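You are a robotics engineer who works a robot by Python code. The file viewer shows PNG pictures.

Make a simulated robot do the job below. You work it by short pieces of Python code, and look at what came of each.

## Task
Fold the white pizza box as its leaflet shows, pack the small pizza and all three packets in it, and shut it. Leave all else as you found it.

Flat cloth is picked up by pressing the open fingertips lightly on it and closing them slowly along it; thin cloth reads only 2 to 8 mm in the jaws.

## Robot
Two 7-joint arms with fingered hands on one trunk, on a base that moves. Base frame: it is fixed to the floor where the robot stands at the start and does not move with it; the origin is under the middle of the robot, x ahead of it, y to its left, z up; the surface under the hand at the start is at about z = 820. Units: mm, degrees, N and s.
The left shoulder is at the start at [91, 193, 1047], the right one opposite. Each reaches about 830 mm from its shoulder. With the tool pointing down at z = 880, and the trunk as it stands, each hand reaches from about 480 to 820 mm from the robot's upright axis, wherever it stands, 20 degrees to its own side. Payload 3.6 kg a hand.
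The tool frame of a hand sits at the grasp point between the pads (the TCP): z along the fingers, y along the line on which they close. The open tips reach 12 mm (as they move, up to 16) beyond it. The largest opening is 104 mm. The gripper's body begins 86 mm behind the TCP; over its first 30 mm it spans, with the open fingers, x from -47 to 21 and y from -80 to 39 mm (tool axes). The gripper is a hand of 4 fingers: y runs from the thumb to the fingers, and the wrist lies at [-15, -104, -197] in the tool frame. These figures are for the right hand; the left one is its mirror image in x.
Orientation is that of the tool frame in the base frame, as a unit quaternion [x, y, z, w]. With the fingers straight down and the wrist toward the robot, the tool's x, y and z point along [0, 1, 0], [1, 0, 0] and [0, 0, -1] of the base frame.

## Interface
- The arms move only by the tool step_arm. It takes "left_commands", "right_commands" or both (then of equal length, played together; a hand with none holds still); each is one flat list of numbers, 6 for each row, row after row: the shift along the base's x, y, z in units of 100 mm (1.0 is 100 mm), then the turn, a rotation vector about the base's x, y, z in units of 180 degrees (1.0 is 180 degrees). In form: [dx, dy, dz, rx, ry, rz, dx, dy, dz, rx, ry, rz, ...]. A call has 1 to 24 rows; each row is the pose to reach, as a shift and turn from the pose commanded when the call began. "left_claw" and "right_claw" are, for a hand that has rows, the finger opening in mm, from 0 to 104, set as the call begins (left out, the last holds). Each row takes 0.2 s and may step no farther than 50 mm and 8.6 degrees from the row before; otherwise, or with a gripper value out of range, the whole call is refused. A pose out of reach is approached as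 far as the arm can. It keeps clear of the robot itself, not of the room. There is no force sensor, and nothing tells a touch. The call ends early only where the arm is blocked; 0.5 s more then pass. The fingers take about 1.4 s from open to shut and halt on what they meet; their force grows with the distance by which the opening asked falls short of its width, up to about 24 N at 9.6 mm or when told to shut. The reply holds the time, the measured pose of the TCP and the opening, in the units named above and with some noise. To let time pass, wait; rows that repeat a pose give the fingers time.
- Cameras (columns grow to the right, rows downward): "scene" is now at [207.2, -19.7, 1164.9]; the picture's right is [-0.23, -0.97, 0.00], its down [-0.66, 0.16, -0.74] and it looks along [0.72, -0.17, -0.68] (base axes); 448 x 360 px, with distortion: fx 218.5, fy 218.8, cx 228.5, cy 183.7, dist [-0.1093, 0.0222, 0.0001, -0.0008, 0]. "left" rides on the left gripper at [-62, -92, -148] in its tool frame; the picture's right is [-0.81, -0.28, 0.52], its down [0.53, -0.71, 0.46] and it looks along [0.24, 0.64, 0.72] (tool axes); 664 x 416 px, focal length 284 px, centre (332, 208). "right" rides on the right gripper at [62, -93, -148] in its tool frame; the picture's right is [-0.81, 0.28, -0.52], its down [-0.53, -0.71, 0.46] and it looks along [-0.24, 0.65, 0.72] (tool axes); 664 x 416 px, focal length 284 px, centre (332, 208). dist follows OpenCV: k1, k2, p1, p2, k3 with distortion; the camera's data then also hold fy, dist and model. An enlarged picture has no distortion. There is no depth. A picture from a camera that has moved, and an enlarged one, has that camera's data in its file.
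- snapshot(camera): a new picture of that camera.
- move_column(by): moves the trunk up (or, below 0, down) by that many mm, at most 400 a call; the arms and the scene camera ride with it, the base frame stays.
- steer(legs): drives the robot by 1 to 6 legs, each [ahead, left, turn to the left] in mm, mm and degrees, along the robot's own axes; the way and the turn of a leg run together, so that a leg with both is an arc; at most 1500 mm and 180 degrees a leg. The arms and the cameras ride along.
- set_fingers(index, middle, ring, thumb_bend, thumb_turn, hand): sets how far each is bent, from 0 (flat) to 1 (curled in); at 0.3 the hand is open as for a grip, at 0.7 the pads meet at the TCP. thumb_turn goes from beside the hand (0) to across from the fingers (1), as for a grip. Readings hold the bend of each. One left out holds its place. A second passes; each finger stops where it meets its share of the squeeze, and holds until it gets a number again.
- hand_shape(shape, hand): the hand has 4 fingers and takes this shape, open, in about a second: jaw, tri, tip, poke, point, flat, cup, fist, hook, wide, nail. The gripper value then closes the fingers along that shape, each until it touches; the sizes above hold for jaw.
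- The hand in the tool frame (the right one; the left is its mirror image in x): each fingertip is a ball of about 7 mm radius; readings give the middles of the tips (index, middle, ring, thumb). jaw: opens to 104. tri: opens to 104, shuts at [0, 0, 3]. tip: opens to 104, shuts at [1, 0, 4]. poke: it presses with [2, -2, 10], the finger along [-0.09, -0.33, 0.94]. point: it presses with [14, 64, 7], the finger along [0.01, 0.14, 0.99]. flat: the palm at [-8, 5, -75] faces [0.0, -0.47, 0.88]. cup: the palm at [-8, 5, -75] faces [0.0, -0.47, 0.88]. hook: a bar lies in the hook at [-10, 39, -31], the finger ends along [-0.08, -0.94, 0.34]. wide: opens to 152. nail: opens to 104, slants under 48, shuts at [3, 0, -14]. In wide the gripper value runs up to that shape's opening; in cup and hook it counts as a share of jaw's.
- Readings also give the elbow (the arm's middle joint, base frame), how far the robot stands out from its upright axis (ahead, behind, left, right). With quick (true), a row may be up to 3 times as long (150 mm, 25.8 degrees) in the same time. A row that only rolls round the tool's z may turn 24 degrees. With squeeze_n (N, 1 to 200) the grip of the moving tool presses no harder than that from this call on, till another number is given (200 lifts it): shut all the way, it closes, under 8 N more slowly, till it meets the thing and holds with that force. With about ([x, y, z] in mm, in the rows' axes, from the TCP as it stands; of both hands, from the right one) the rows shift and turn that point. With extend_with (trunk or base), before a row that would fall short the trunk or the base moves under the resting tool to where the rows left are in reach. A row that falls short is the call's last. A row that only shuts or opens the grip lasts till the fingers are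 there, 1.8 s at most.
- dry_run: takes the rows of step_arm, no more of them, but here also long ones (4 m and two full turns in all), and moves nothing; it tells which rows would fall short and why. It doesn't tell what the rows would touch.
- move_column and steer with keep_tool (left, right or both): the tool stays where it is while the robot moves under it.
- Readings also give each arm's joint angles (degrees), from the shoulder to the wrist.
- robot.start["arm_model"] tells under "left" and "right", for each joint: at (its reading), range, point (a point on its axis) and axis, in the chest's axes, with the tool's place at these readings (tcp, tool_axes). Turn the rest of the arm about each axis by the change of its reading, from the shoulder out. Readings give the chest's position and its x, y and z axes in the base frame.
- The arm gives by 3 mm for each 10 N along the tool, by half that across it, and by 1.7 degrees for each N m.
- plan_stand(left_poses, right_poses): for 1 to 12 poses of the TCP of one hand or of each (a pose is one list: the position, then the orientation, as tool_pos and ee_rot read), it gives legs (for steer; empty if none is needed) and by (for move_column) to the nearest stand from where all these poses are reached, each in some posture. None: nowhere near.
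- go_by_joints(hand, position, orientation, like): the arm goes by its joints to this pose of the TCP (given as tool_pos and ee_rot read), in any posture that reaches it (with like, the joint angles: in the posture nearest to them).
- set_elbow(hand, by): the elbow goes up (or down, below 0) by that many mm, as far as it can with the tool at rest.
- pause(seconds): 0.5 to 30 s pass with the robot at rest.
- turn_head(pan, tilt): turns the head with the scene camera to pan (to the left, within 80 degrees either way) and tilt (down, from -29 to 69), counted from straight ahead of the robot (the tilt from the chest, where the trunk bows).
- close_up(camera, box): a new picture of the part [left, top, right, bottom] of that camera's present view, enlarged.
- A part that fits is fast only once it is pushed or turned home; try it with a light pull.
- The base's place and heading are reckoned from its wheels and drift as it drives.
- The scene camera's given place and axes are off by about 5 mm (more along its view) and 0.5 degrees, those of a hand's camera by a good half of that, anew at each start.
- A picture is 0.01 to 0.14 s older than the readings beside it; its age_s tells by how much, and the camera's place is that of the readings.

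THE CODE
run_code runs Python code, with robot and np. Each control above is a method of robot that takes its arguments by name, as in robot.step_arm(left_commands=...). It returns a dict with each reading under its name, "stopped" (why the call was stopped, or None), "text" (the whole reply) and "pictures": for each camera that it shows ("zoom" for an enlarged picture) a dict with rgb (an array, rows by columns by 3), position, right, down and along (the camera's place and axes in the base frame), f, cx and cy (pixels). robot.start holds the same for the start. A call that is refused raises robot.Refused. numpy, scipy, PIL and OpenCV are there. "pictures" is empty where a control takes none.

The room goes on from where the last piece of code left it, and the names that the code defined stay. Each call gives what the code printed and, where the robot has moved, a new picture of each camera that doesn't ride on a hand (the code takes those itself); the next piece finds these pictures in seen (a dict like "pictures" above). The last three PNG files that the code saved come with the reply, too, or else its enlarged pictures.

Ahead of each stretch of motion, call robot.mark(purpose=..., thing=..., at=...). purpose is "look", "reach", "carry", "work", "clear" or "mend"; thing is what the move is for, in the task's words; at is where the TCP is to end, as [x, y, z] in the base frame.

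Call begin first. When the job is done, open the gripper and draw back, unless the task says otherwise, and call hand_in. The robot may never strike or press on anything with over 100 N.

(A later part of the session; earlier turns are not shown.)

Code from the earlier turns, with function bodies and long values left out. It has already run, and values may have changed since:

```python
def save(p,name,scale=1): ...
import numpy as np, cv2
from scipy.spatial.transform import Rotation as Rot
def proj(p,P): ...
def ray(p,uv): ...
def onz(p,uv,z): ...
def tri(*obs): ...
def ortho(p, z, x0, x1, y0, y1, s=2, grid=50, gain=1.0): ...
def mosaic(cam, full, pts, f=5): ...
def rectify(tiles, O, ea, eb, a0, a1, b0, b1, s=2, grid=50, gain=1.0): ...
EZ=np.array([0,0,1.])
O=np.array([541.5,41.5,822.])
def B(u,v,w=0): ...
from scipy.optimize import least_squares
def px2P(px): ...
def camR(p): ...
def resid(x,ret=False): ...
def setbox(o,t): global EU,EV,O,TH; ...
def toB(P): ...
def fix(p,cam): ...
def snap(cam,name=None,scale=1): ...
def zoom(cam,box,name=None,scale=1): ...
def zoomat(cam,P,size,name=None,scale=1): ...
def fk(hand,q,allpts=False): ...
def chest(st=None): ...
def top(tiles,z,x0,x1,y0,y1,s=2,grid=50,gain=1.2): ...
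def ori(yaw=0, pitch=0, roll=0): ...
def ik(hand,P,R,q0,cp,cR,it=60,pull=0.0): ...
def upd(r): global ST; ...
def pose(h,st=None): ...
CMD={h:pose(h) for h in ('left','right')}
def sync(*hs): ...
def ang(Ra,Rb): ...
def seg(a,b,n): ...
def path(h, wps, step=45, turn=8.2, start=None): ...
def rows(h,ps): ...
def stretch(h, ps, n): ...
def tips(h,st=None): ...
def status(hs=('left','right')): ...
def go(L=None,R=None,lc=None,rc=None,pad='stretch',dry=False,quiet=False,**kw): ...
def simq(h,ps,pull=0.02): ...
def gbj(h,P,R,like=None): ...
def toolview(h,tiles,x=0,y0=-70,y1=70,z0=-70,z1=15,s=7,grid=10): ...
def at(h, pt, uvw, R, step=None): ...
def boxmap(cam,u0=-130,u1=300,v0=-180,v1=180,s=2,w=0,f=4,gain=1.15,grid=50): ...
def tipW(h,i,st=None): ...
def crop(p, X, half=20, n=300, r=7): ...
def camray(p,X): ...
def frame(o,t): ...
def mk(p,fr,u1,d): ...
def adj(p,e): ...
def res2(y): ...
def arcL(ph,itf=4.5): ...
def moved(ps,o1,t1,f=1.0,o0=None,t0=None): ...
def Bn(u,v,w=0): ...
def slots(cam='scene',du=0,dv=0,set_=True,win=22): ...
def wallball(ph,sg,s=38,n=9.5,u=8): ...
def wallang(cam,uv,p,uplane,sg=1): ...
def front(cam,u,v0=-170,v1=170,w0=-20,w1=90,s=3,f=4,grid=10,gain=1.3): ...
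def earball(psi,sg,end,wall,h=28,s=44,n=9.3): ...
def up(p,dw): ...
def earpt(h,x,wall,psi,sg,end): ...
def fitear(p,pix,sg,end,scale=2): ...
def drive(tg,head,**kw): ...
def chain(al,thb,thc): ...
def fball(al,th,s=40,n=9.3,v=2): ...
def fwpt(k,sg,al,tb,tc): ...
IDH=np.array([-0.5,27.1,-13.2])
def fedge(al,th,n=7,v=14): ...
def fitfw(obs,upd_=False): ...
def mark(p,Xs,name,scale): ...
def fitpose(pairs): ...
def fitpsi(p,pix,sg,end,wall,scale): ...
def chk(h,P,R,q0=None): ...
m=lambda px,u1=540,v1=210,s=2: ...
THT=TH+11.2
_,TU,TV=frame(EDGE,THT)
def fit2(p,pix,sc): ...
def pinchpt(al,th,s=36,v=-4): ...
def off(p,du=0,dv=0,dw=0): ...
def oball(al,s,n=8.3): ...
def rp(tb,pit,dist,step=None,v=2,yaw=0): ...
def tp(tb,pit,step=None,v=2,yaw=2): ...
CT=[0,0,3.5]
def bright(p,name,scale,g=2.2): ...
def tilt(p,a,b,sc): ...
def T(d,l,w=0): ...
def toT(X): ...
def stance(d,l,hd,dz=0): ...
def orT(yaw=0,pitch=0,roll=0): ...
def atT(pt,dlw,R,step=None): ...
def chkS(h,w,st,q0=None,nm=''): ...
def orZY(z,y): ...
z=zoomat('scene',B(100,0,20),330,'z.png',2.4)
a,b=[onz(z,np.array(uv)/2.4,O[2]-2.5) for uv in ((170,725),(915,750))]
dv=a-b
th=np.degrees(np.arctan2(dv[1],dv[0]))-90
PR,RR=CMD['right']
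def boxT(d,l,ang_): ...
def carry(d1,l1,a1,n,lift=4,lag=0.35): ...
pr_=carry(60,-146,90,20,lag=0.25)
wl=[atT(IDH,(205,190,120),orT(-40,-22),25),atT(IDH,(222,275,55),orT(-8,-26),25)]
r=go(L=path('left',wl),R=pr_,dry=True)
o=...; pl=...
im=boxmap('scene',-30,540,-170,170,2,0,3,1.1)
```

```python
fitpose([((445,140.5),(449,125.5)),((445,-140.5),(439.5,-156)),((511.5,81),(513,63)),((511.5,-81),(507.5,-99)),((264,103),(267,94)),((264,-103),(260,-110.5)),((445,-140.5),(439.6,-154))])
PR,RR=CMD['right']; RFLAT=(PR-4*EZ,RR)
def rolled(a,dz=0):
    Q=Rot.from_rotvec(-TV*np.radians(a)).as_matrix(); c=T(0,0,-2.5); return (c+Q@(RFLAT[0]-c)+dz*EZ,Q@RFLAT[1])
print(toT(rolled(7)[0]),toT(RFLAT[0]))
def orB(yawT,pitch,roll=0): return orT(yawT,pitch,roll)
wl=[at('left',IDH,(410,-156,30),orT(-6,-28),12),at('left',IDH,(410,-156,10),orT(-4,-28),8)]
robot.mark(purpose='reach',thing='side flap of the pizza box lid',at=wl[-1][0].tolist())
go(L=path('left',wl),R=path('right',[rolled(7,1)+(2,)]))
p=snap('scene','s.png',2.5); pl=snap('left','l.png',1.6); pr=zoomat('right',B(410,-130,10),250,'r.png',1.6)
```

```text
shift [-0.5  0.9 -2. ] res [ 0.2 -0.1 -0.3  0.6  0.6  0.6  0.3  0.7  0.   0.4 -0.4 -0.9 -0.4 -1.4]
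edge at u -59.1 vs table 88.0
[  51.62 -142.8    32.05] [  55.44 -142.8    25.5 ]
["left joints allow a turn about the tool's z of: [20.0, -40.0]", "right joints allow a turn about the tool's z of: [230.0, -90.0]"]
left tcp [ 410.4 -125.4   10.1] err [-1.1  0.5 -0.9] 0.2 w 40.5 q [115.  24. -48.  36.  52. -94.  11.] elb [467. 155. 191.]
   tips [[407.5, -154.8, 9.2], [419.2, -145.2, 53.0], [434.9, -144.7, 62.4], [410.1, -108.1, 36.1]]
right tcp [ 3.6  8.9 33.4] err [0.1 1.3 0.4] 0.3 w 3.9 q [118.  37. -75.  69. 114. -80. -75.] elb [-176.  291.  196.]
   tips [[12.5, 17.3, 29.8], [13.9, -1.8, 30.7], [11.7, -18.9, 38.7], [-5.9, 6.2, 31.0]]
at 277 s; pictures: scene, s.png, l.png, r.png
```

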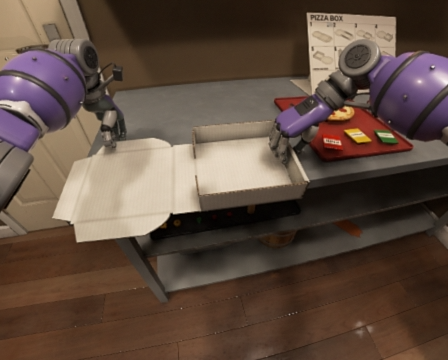

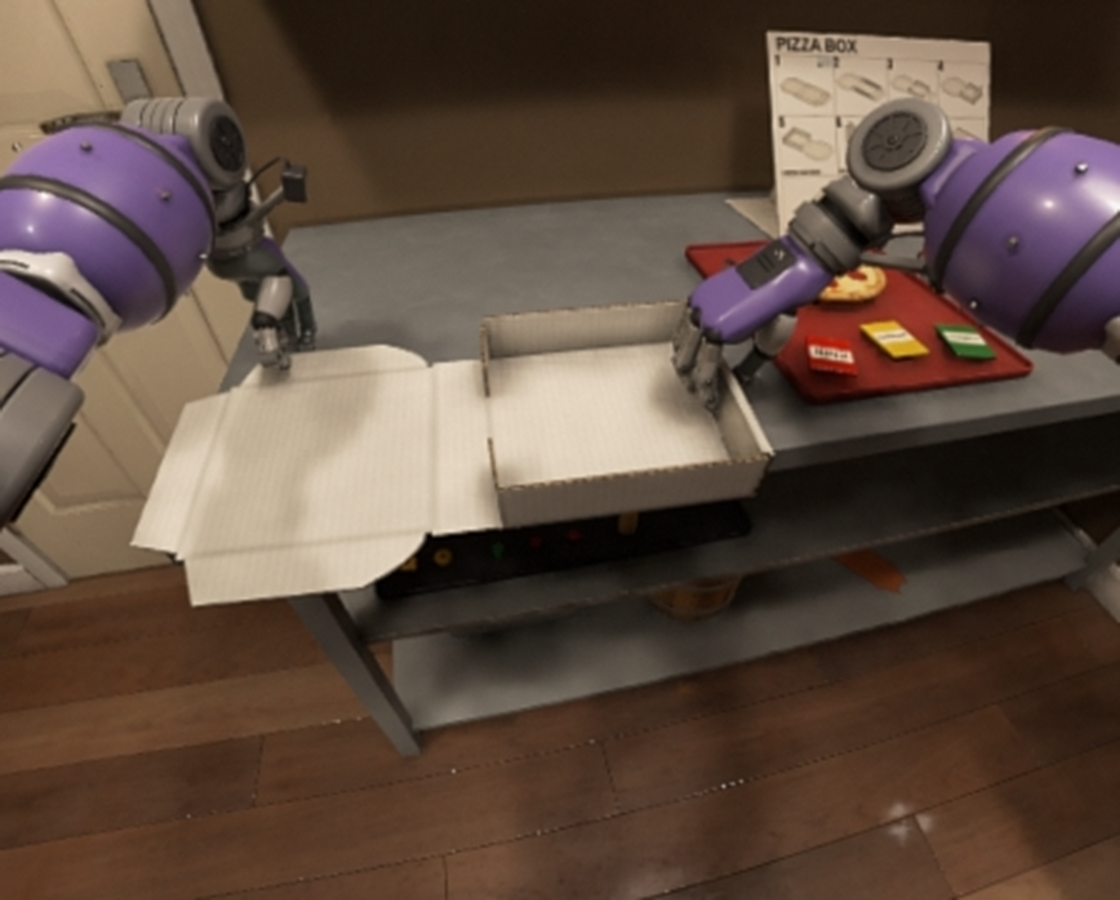

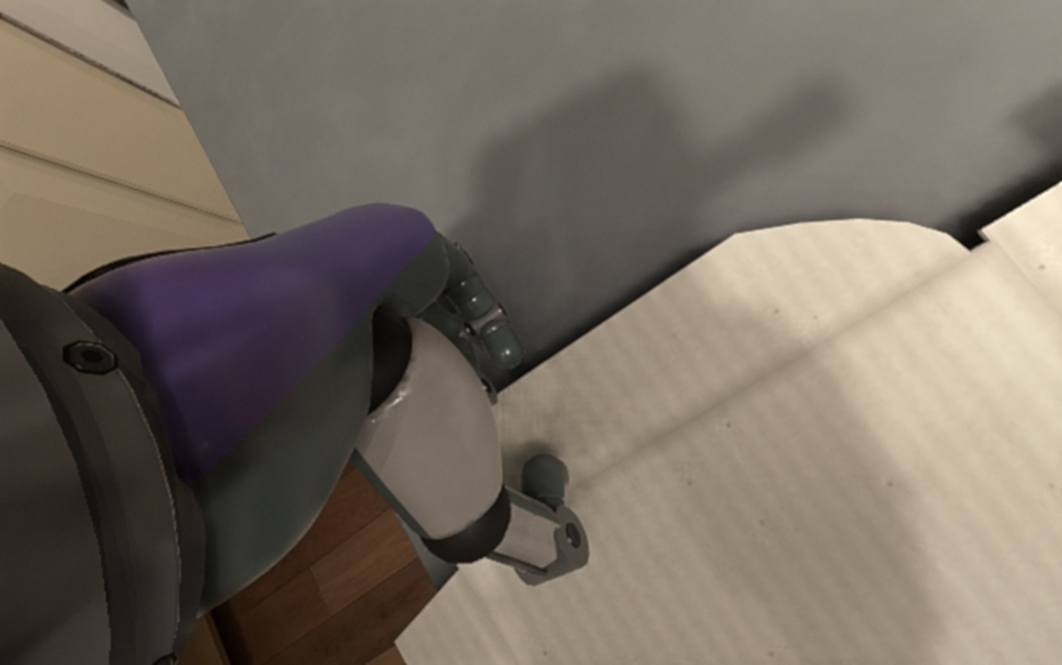

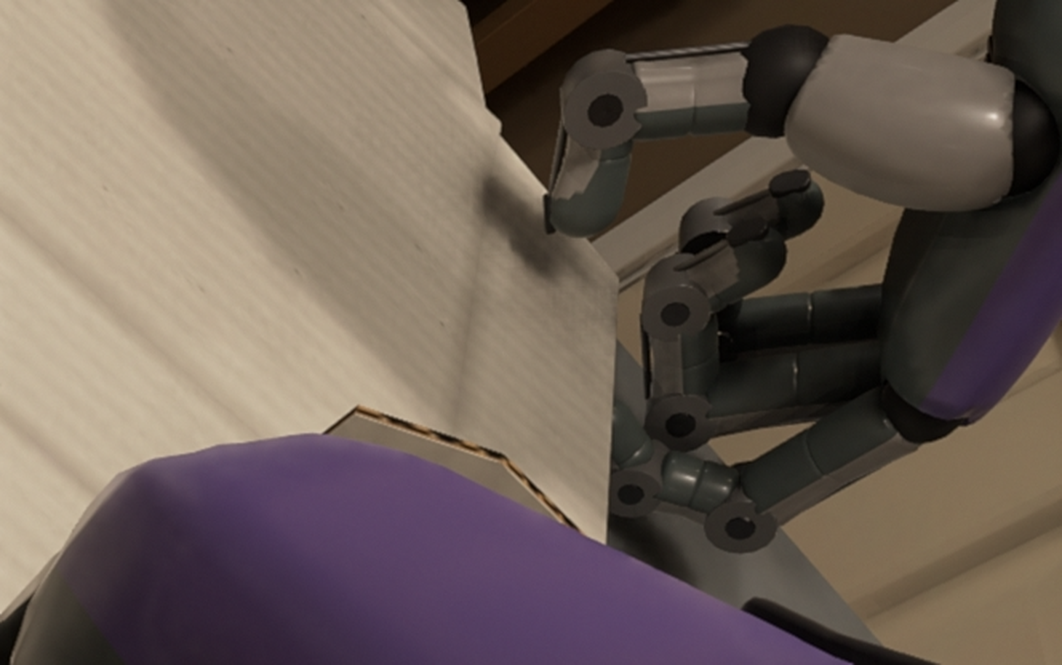

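```python
X,e=tri((p,np.array((388,346))/2.5),(pl,np.array((733,235))/1.6)); print(toB(X).round(1),e)
X2,e=tri((p,np.array((432,363))/2.5),(pl,np.array((980,231))/1.6)); print(toB(X2).round(1),e)
if toB(X)[2]>17.5:
    go(L=path('left',[at('left',IDH,(410,-131,8.5),orT(-3,-28),8)]),quiet=True)
    go(R=path('right',[rolled(3,0.5)+(2,)]))
    status(['left'])
    p=snap('scene','s.png',2.5); pl=snap('left','l.png',1.6); pr=zoomat('right',B(410,-130,10),250,'r.png',1.6)
```

```text
[ 313.9 -143.7   18.3] [2.5, 2.5]
[ 264.5 -103.5   18.5] [0.4, 0.4]
["left joints allow a turn about the tool's z of: [40.0, -60.0]"]
["right joints allow a turn about the tool's z of: [250.0, -40.0]"]
right tcp [ 4.6  6.9 29. ] err [1.1 1.6 0.2] 0.2 w 3.5 q [119.  33. -76.  62. 115. -84. -76.] elb [-163.  278.  200.]
   tips [[12.2, 15.2, 25.5], [14.9, -3.6, 25.5], [12.9, -20.3, 32.7], [-5.3, 5.3, 25.9]]
left tcp [ 410.1 -101.6    8.5] err [-0.9 -0.7 -1. ] 0.3 w 41.4 q [110.  31. -48.  52.  55. -98.  20.] elb [504. 171. 168.]
   tips [[408.6, -132.6, 6.4], [418.9, -121.2, 51.2], [434.5, -120.6, 60.9], [409.3, -84.4, 34.6]]
at 280 s; pictures: scene, s.png, l.png, r.png
```

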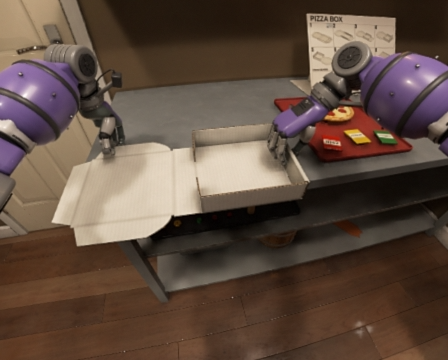

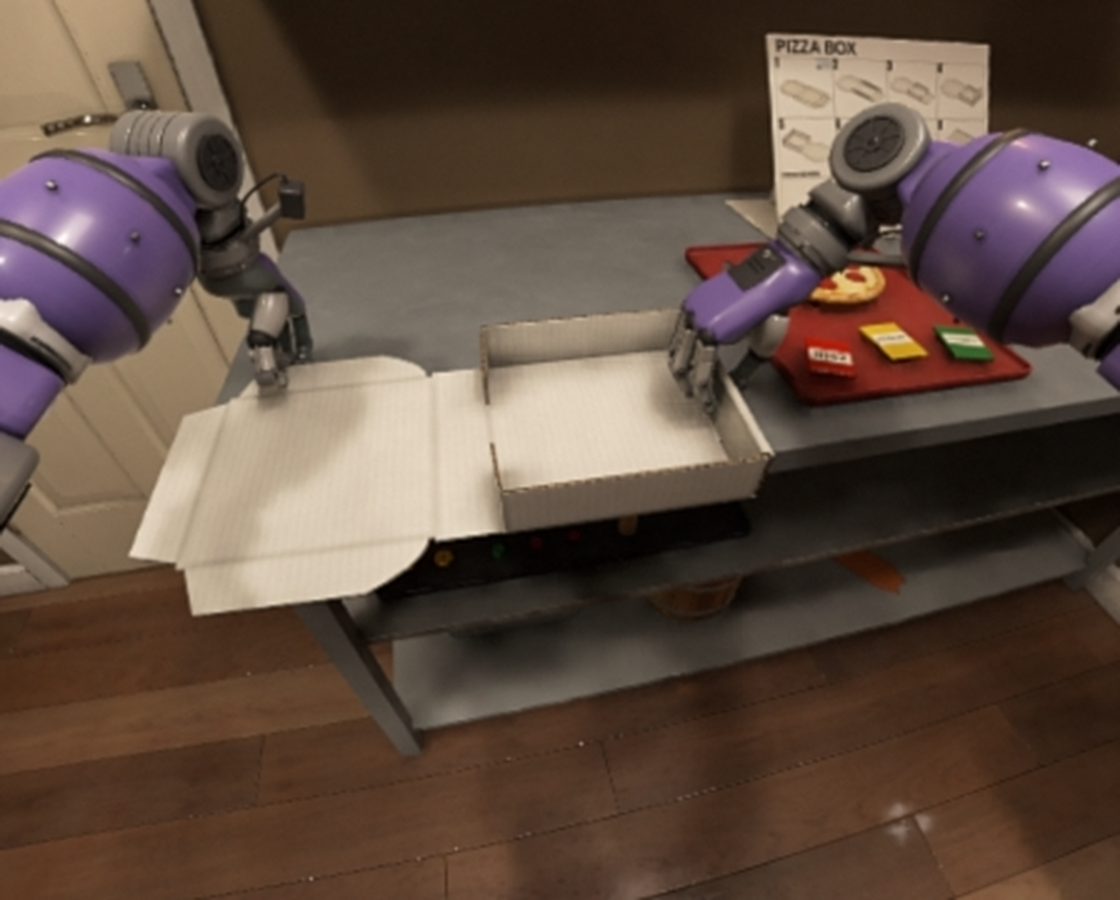

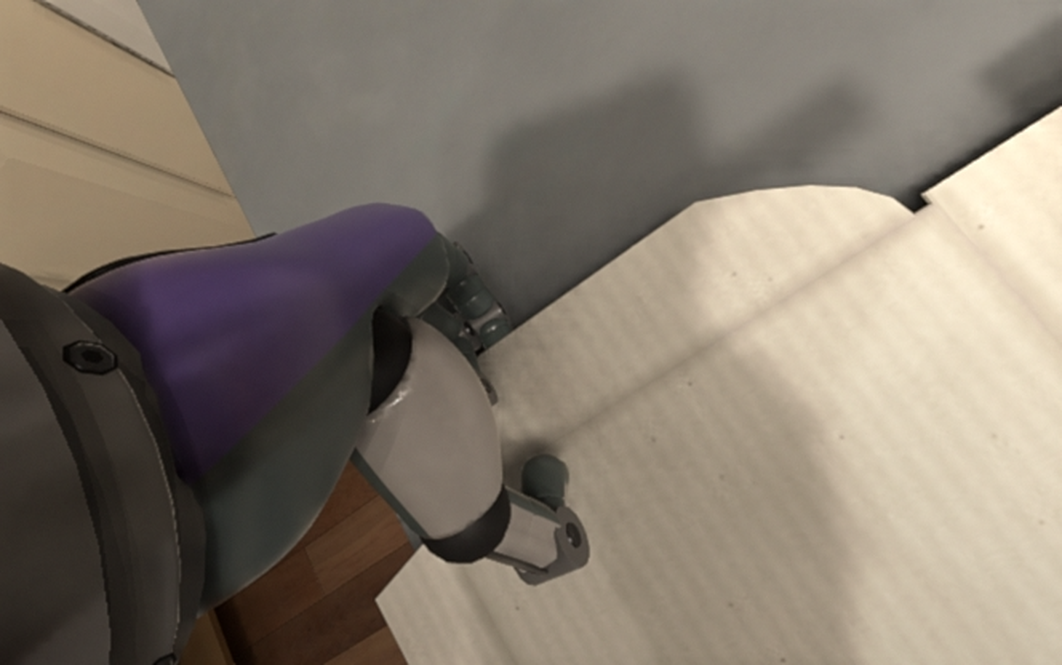

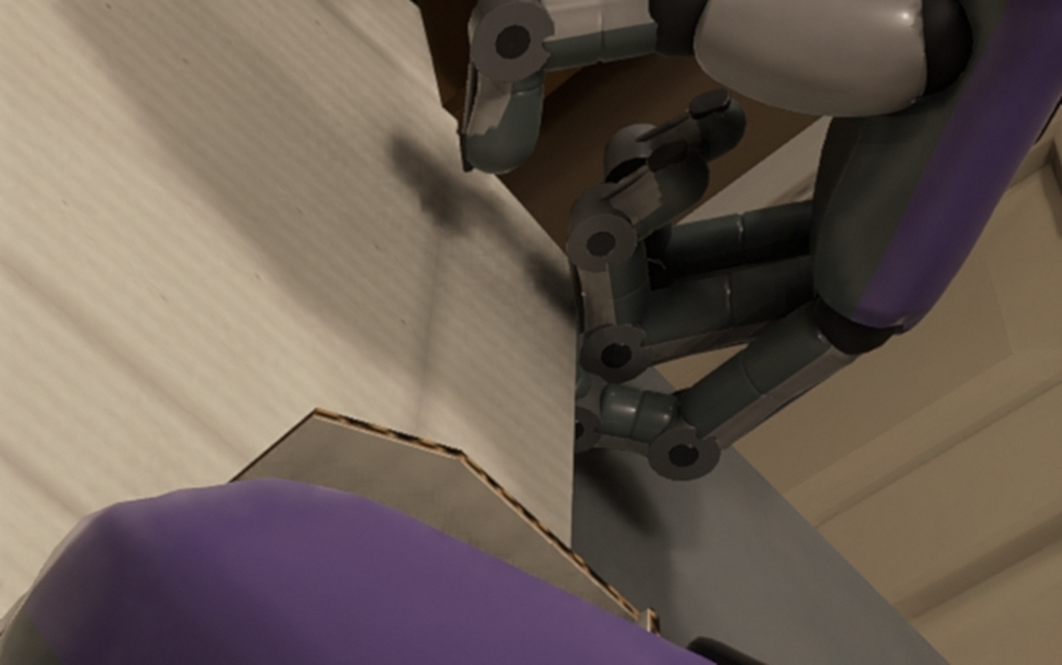

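```python
FG=[-10,7.3,4]
R0=ori(1,0)
wp=[rolled(1,0.5)+(2,),at('right',CT,(3.5,7,66),R0,14)]
robot.mark(purpose='work',thing='top of the front wall of the pizza box',at=B(-2,10,56).tolist())
go(R=path('right',wp),rc=26)
pr0=zoomat('right',B(3,100,48),50,'z.png',1.6)
p=snap('scene','s.png',2.5); pr=snap('right','r.png',1.6)
```

```text
["right joints allow a turn about the tool's z of: [230.0, -30.0]"]
right tcp [ 5.1  7.8 70.7] err [1.6 0.8 1.2] 0.3 w 26.7 q [122.  31. -74.  58. 116. -89. -71.] elb [-157.  271.  216.]
   tips [[24.9, 14.5, 66.8], [25.2, -2.4, 66.9], [25.5, -19.9, 71.4], [-15.7, 6.3, 67.9]]
at 281 s; pictures: scene, z.png, s.png, r.png
```

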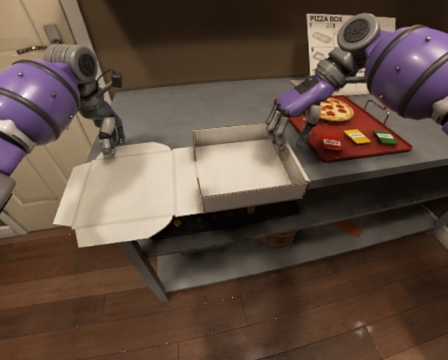

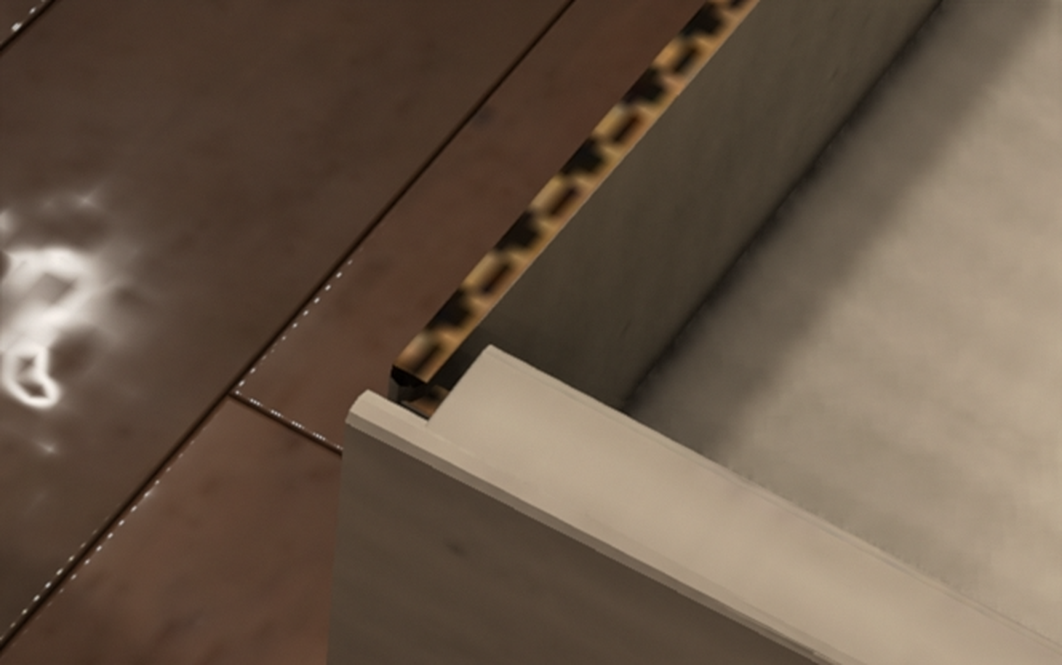

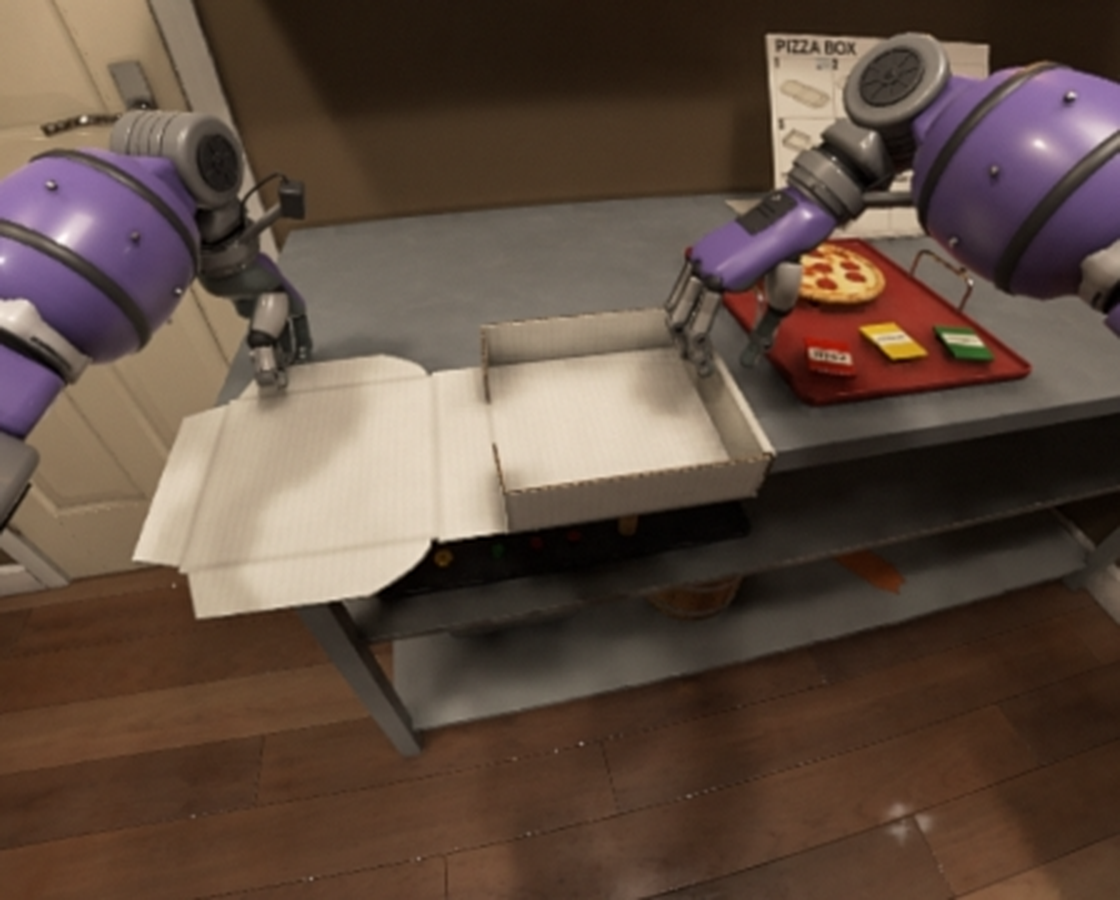

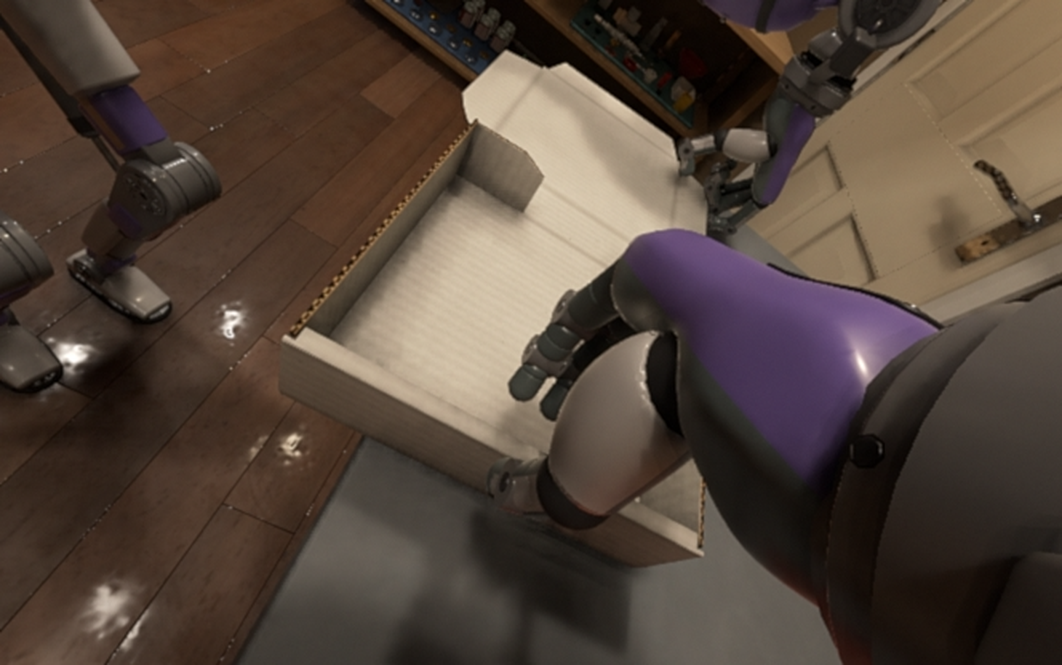

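```python
print(tilt(pr0,(427,421),(490,346),1.6),tilt(pr0,(427,382),(757,0),1.6))
a=toB(onz(pr0,np.array((347,418))/1.6,O[2]+48)); b=toB(onz(pr,np.array((703,555))/1.6,O[2]+60)); print(a,b)
zs=zoomat('scene',B(0,0,50),240,'z.png',2)
X,e=tri((p,np.array((773,455))/2.5),(pr0,np.array((347,418))/1.6)); print(toB(X),e)
im=boxmap('scene',-30,540,-170,170,2,7,3,1.1); im.save('m.png')
```

```text
7.504686904423687 4.9594447434016065
[ -8.5  105.49  48.  ] [  -1.2  -101.51   60.  ]
[ -5.97 105.36  44.63] [1.2, 1.2]
at 281 s; pictures: z.png, m.png
```

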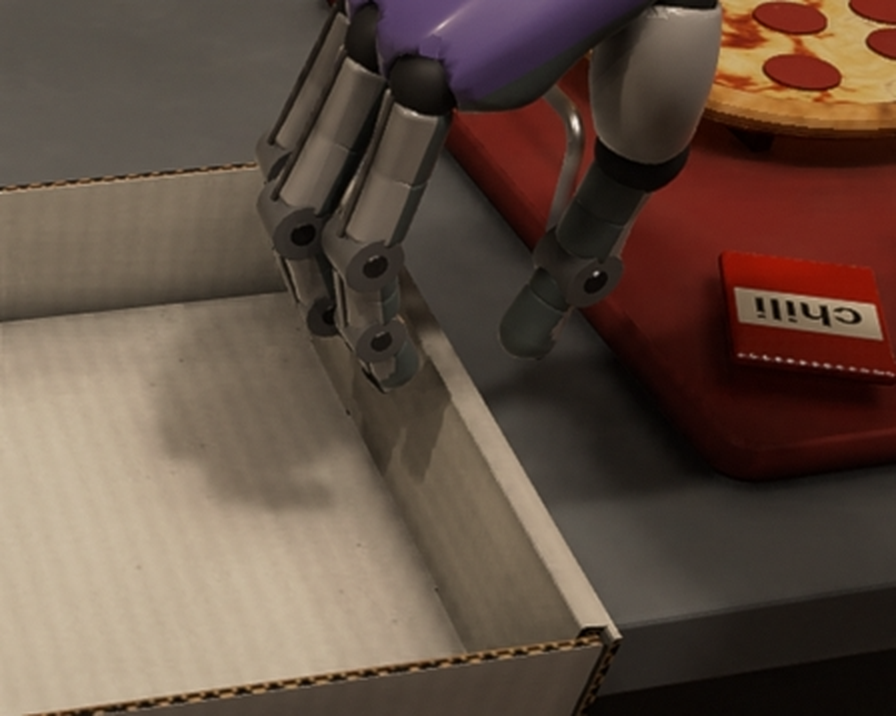

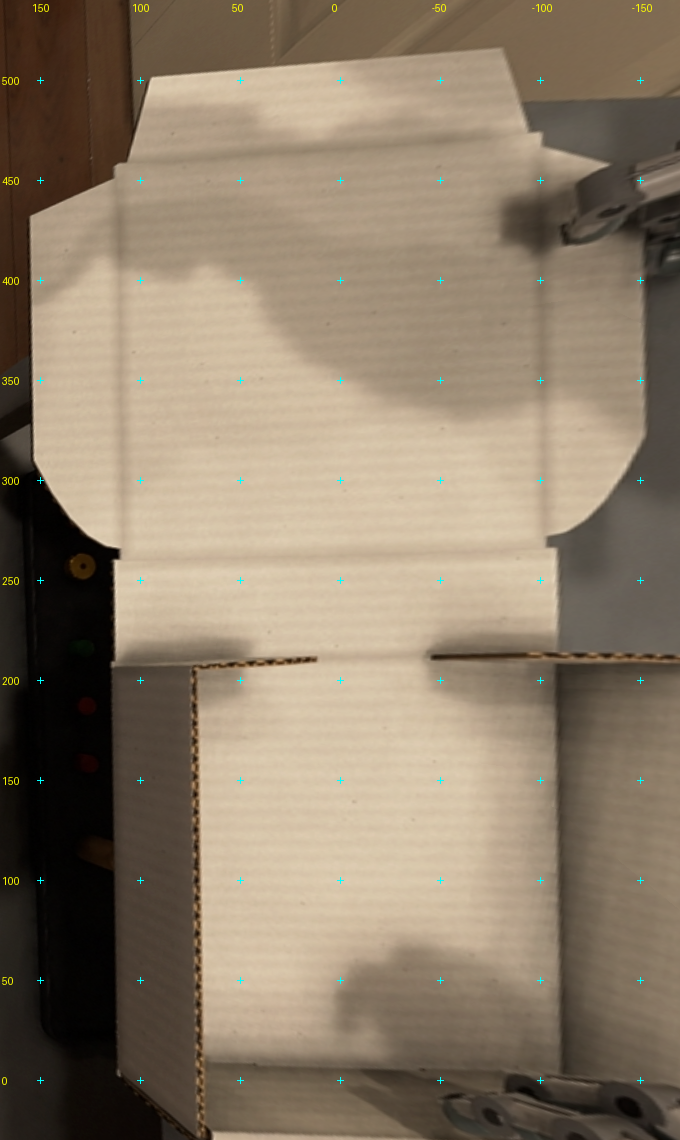

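```python
cam=p['position']
def fitroll(pairs,wmap,cam):
    N=np.array([list(q[0])+[0]*(3-len(q[0])) for q in pairs],float); M=np.array([B(540-q[1][1]/2,170-q[1][0]/2,wmap) for q in pairs])
    def f(z):
        t=np.radians(z[2]); X=np.array([B(z[0]+n[0]*np.cos(t)-n[1]*np.sin(t),z[1]+n[0]*np.sin(t)+n[1]*np.cos(t),n[2]) for n in N])
        Q=Rot.from_rotvec(-TV*np.radians(z[3])).as_matrix(); c=T(0,0,-2.5); X=c+(X-c)@Q.T
        Y=cam+(X-cam)*((O[2]+wmap-cam[2])/(X[:,2]-cam[2]))[:,None]; return (Y-M)[:,:2].ravel()
    s=least_squares(f,[0,0,0,3]); print(s.x.round(1),s.fun.round(1)); return s.x
x=fitroll([((511.5,81),(151,78)),((511.5,-81),(502,48)),((445,140.5),(30,216)),((318,140.5),(33,460)),((318,-140.5),(646,433)),((264,103),(114,560)),((264,-103),(556,548)),((0,104.5,-2.5),(117,1073))],7,cam)
```

```text
[-1.3 -2.7  1.1  4.7] [-0.2  0.6 -0.3  0.8  0.2  0.   0.8 -0.5 -1.3 -0.3 -0.7 -0.8  1.6 -0.8 -0.1  1. ]
at 281 s; pictures: none, as the robot has not moved
```

```python
setbox(B(x[0],x[1]),TH+x[2])
R0=ori(0,0); FG=[-3,7.3,4]
wp=[at('right',FG,(5,3,70),R0,2.5),at('right',FG,(3,3,66),R0,4),at('right',FG,(3,3,52),R0,3)]
go(R=path('right',wp),rc=0); status(['left'])
pr0=zoomat('right',B(3,100,48),50,'z.png',1.6)
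p=snap('scene','s.png',2.5); zs=zoomat('scene',B(5,0,25),200,'z2.png',2)
```

```text
["right joints allow a turn about the tool's z of: [230.0, -30.0]"]
right tcp [-3.9  7.2 65.3] err [0.4 1.2 9.3] 0.4 w 0.0 q [122.  31. -74.  56. 115. -90. -74.] elb [-143.  273.  215.]
   tips [[-1.3, 14.5, 62.0], [-2.9, -4.1, 62.5], [0.4, -20.7, 65.0], [-3.6, 6.0, 64.6]]
left tcp [ 409.4 -106.4   10.1] err [-1.  -0.3  0.6] 0.3 w 41.1 q [110.  31. -48.  52.  55. -98.  19.] elb [507. 165. 167.]
   tips [[406.8, -136.4, 9.7], [418.0, -125.1, 54.1], [433.5, -125.8, 62.4], [408.7, -87.7, 35.8]]
at 284 s; pictures: scene, z.png, s.png, z2.png
```

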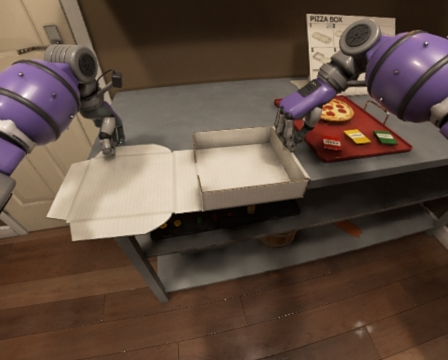

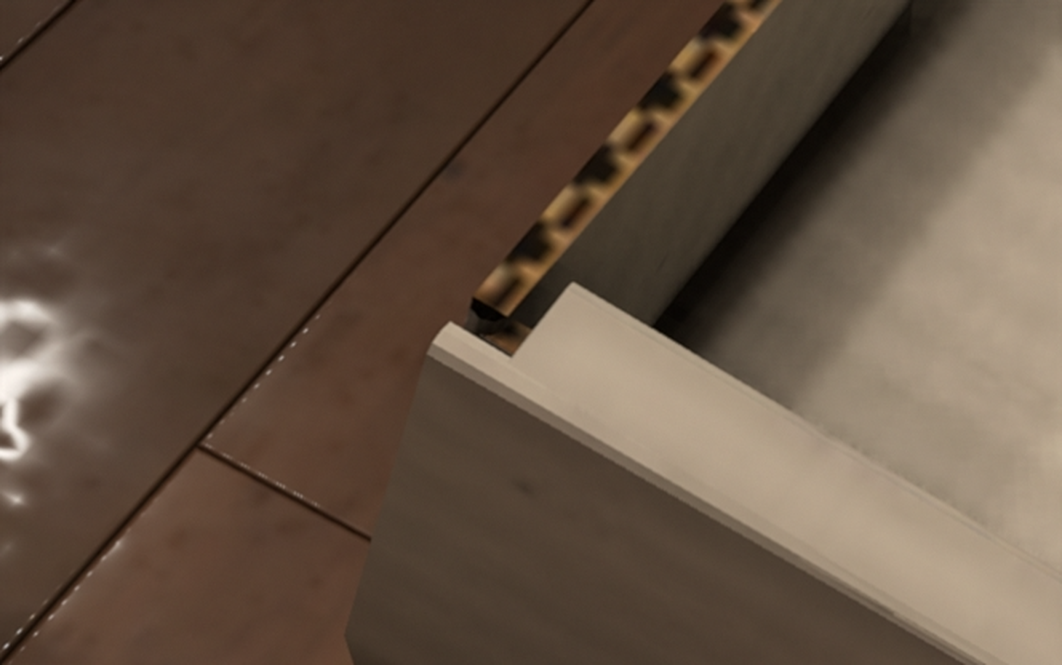

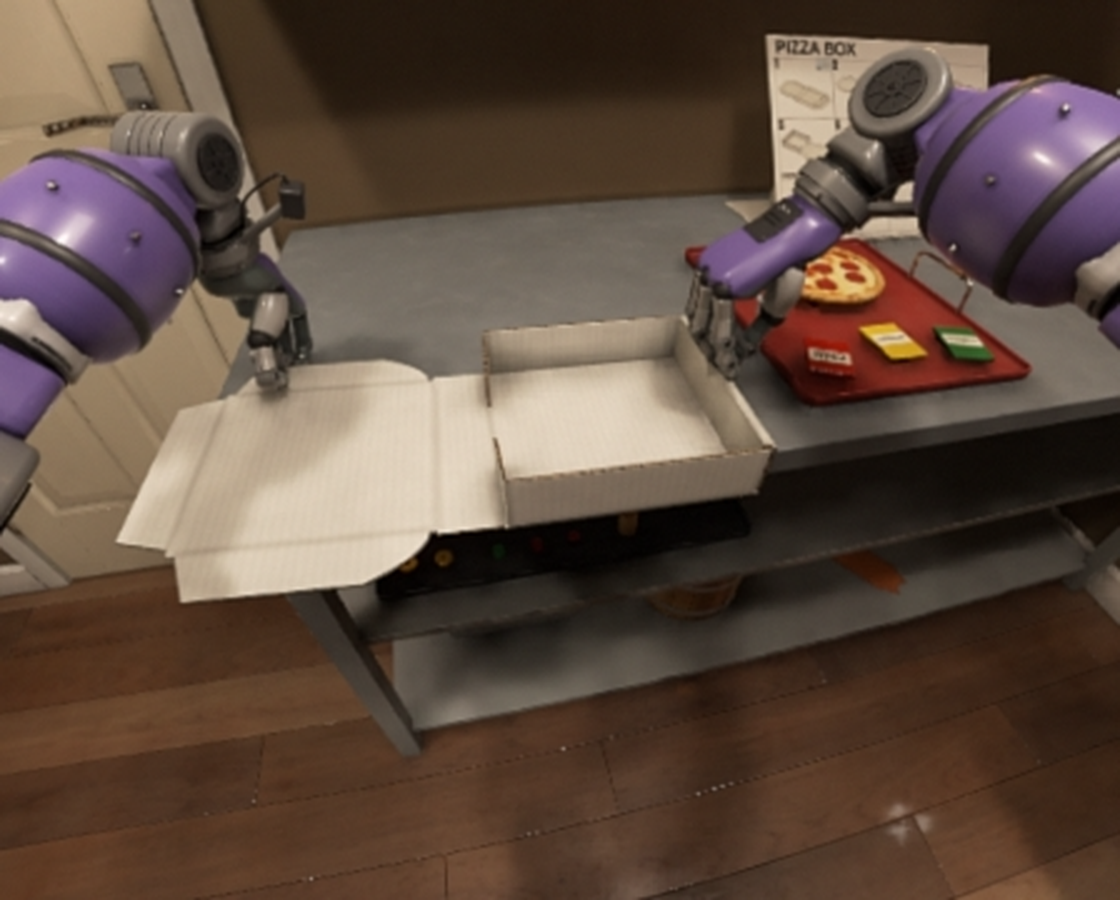

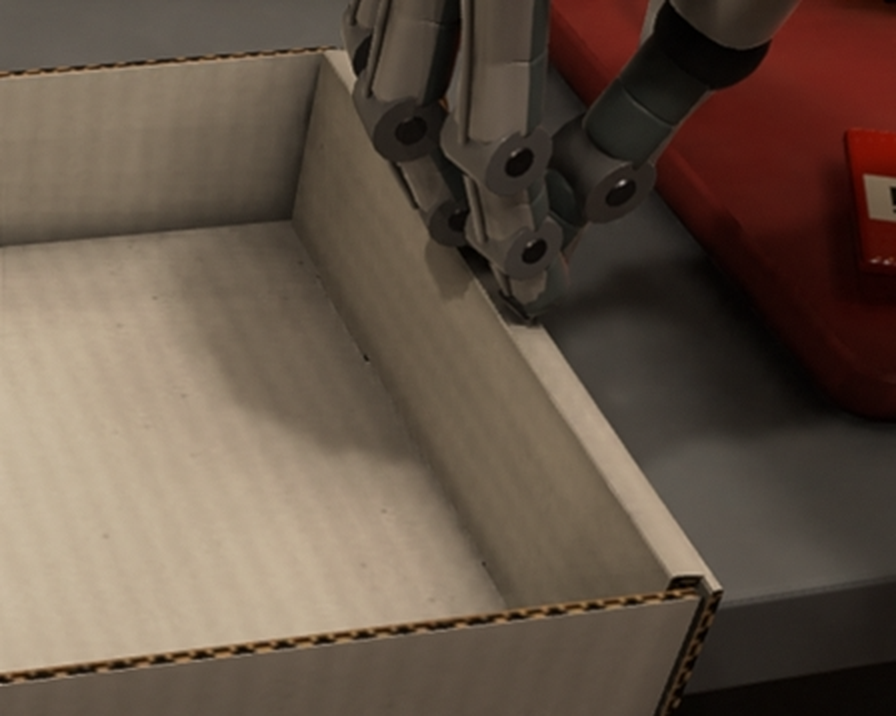

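```python
im=boxmap('scene',-30,540,-170,170,2,4,3,1.1); im.save('m.png')
print([toB(onz(p,np.array(uv)/2.5,O[2]+w)).round(1).tolist() for uv,w in (((432,377),2),((430,532),2),((505,527),-2.5),((758,494),-2.5))])
go(L=path('left',[at('left',IDH,(410,-128,9),orT(-3,-28),4)]),quiet=True)
wp=[at('right',[0,0,0],(10,6,80),ori(0,0),14),at('right',[0,0,0],(200,0,80),orT(68,0),45),at('right',[0,0,0],(310,-4,50),orT(60,0),40),at('right',[0,0,0],(322,-5,24),orT(60,0),15)]
robot.mark(purpose='reach',thing='lid of the pizza box',at=wp[-1][0].tolist())
go(R=path('right',wp)); status(['left'])
p=snap('scene','s.png',2.5); pl=snap('left','l.png',1.6)
```

```text
[[267.4, -109.2, 2.0], [271.2, 97.8, 2.0], [212.6, 100.1, -2.5], [-1.8, 106.3, -2.5]]
["left joints allow a turn about the tool's z of: [40.0, -60.0]"]
["right joints allow a turn about the tool's z of: [80.0, -40.0]"]
right tcp [322.7  -2.2  23.3] err [ 0.7  2.8 -0.7] 0.4 w 0.0 q [125.   2. -89.  70.  93. -54.  -6.] elb [  1. 218. 220.]
   tips [[329.9, 2.7, 20.5], [318.2, -12.6, 20.4], [313.2, -28.8, 22.7], [323.2, -3.3, 23.3]]
left tcp [410.6 -98.7  10.8] err [-1.  -0.8  0.8] 0.2 w 39.8 q [109.  32. -48.  57.  55. -99.  21.] elb [515. 166. 163.]
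   tips [[408.0, -128.2, 9.4], [419.2, -117.4, 54.8], [434.7, -118.1, 63.2], [409.8, -80.0, 36.5]]
at 289 s; pictures: scene, m.png, s.png, l.png
```

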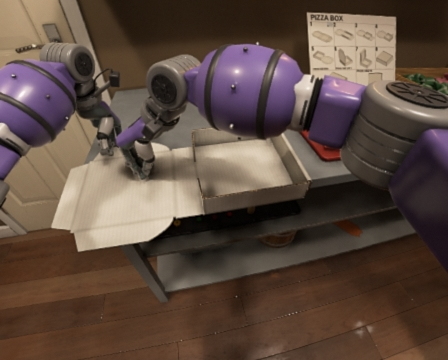

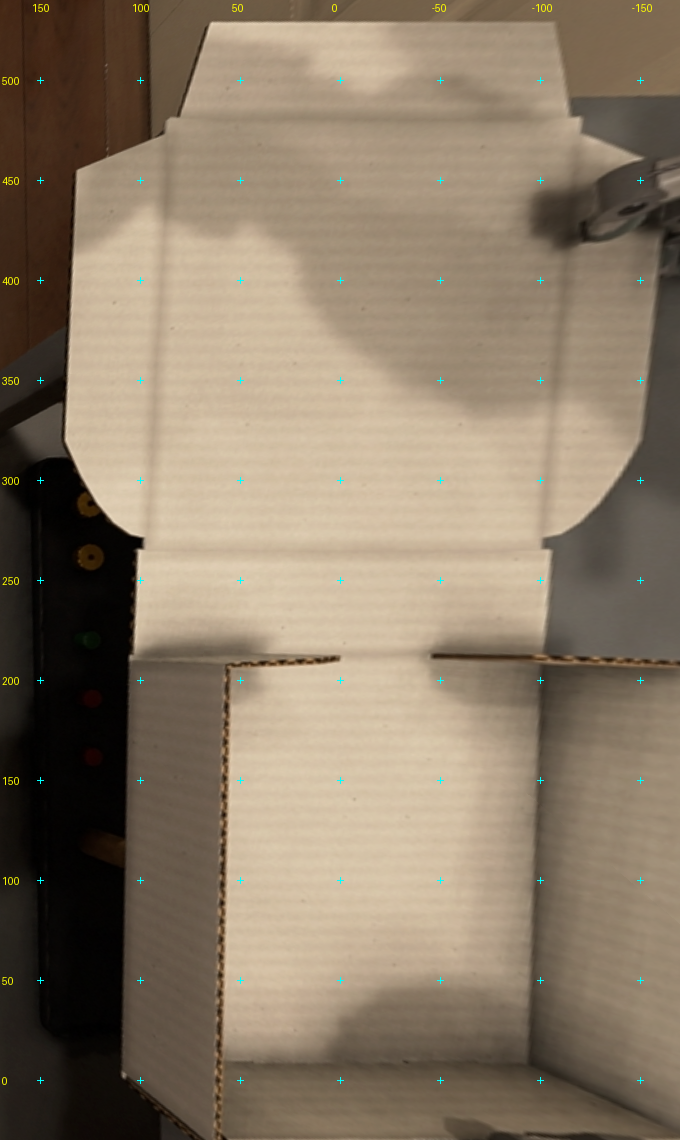

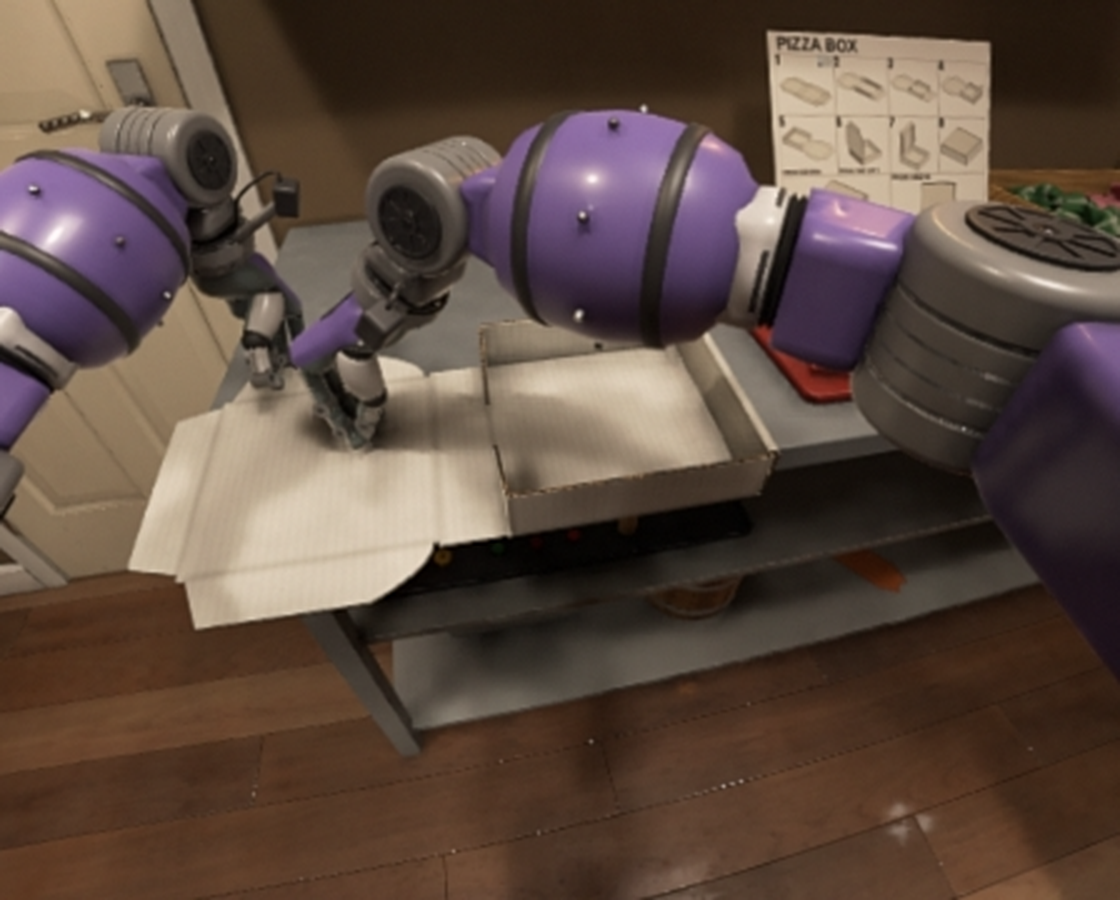

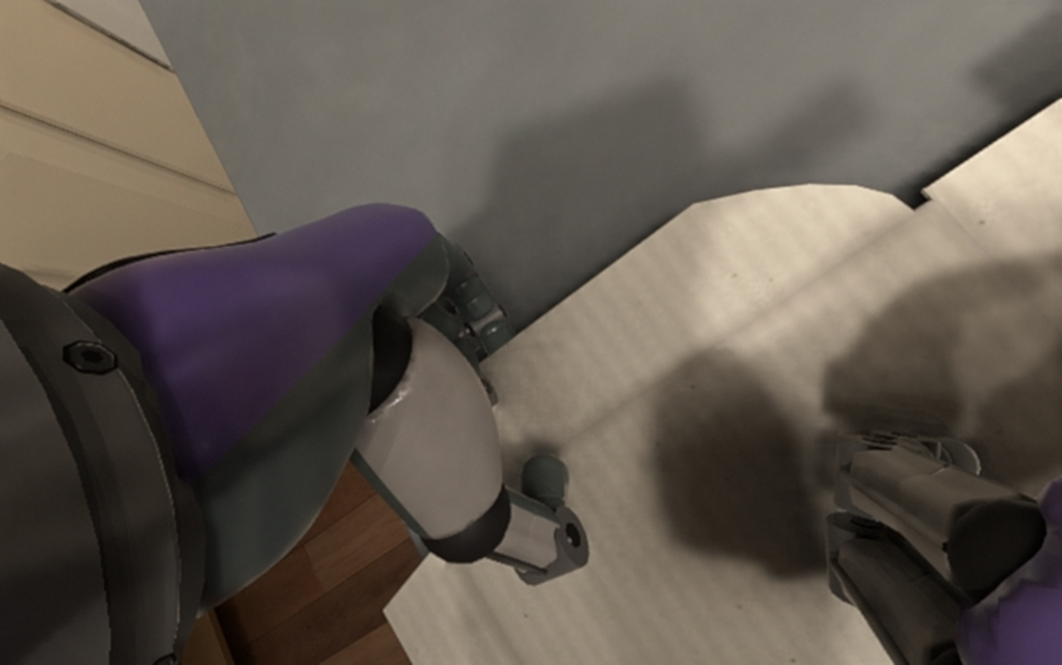

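```python
def fitpix(obs,roll=True):
    def f(z):
        t=np.radians(z[2]); Q=Rot.from_rotvec(-TV*np.radians(z[3]*roll)).as_matrix(); c=T(0,0,-2.5); out=[]
        for pp,sc,prs in obs:
            for n,uv in prs:
                n=list(n)+[0]*(3-len(n)); X=B(z[0]+n[0]*np.cos(t)-n[1]*np.sin(t),z[1]+n[0]*np.sin(t)+n[1]*np.cos(t),n[2]); X=c+Q@(X-c)
                out+=list((proj(pp,X)-np.array(uv)/sc)*((X-pp['position'])@pp['along'])/pp['f'])
        return np.array(out)
    s=least_squares(f,[0,0,0,3]); print(s.x.round(1),s.fun.round(1)); return s.x
x=fitpix([(p,2.5,[((511.5,81),(129,569)),((511.5,-81),(177,423)),((445,140.5),(196,628)),((318,140.5),(370,601)),((264,103),(434,545)),((264,-103),(430,373)),((0,104.5,-2.5),(760,497))]),(pl,1.6,[((318,-140.5),(692,205)),((264,-103),(921,192)),((511.5,-81),(383,609))])])
setbox(B(x[0],x[1]),TH+x[2]); status()
```

```text
[0.4 3.5 0.8 4.9] [-2.5  0.2 -0.4 -0.4 -2.   0.2 -0.7  0.4  5.1  0.8  0.5 -0.1 -1.5 -0.2  0.2  0.3 -0.3 -1.4  0.  -0.9]
left tcp [ 408.8 -107.7   10.8] err [-1.  -0.8  0.8] 0.2 w 39.8 q [109.  32. -48.  57.  55. -99.  21.] elb [517. 155. 163.]
   tips [[405.8, -137.2, 9.4], [417.2, -126.5, 54.8], [432.6, -127.5, 63.2], [408.3, -89.0, 36.5]]
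right tcp [322.2 -10.1  23.3] err [ 0.7  2.7 -0.7] 0.4 w 0.0 q [125.   2. -89.  70.  93. -54.  -6.] elb [  4. 215. 220.]
   tips [[329.4, -5.2, 20.5], [317.5, -20.4, 20.4], [312.3, -36.6, 22.7], [322.7, -11.2, 23.3]]
at 289 s; pictures: none, as the robot has not moved
```

```python
zl=zoomat('left',tipW('left',0),90,'z2.png',1.6); pr=snap('right','r.png',1.6); zs=zoomat('scene',tipW('left',0),120,'z.png',2)
mark(zl,[(tipW('left',0),7)],'z2.png',1.6)
```

```text
at 289 s; pictures: r.png, z.png, z2.png
```

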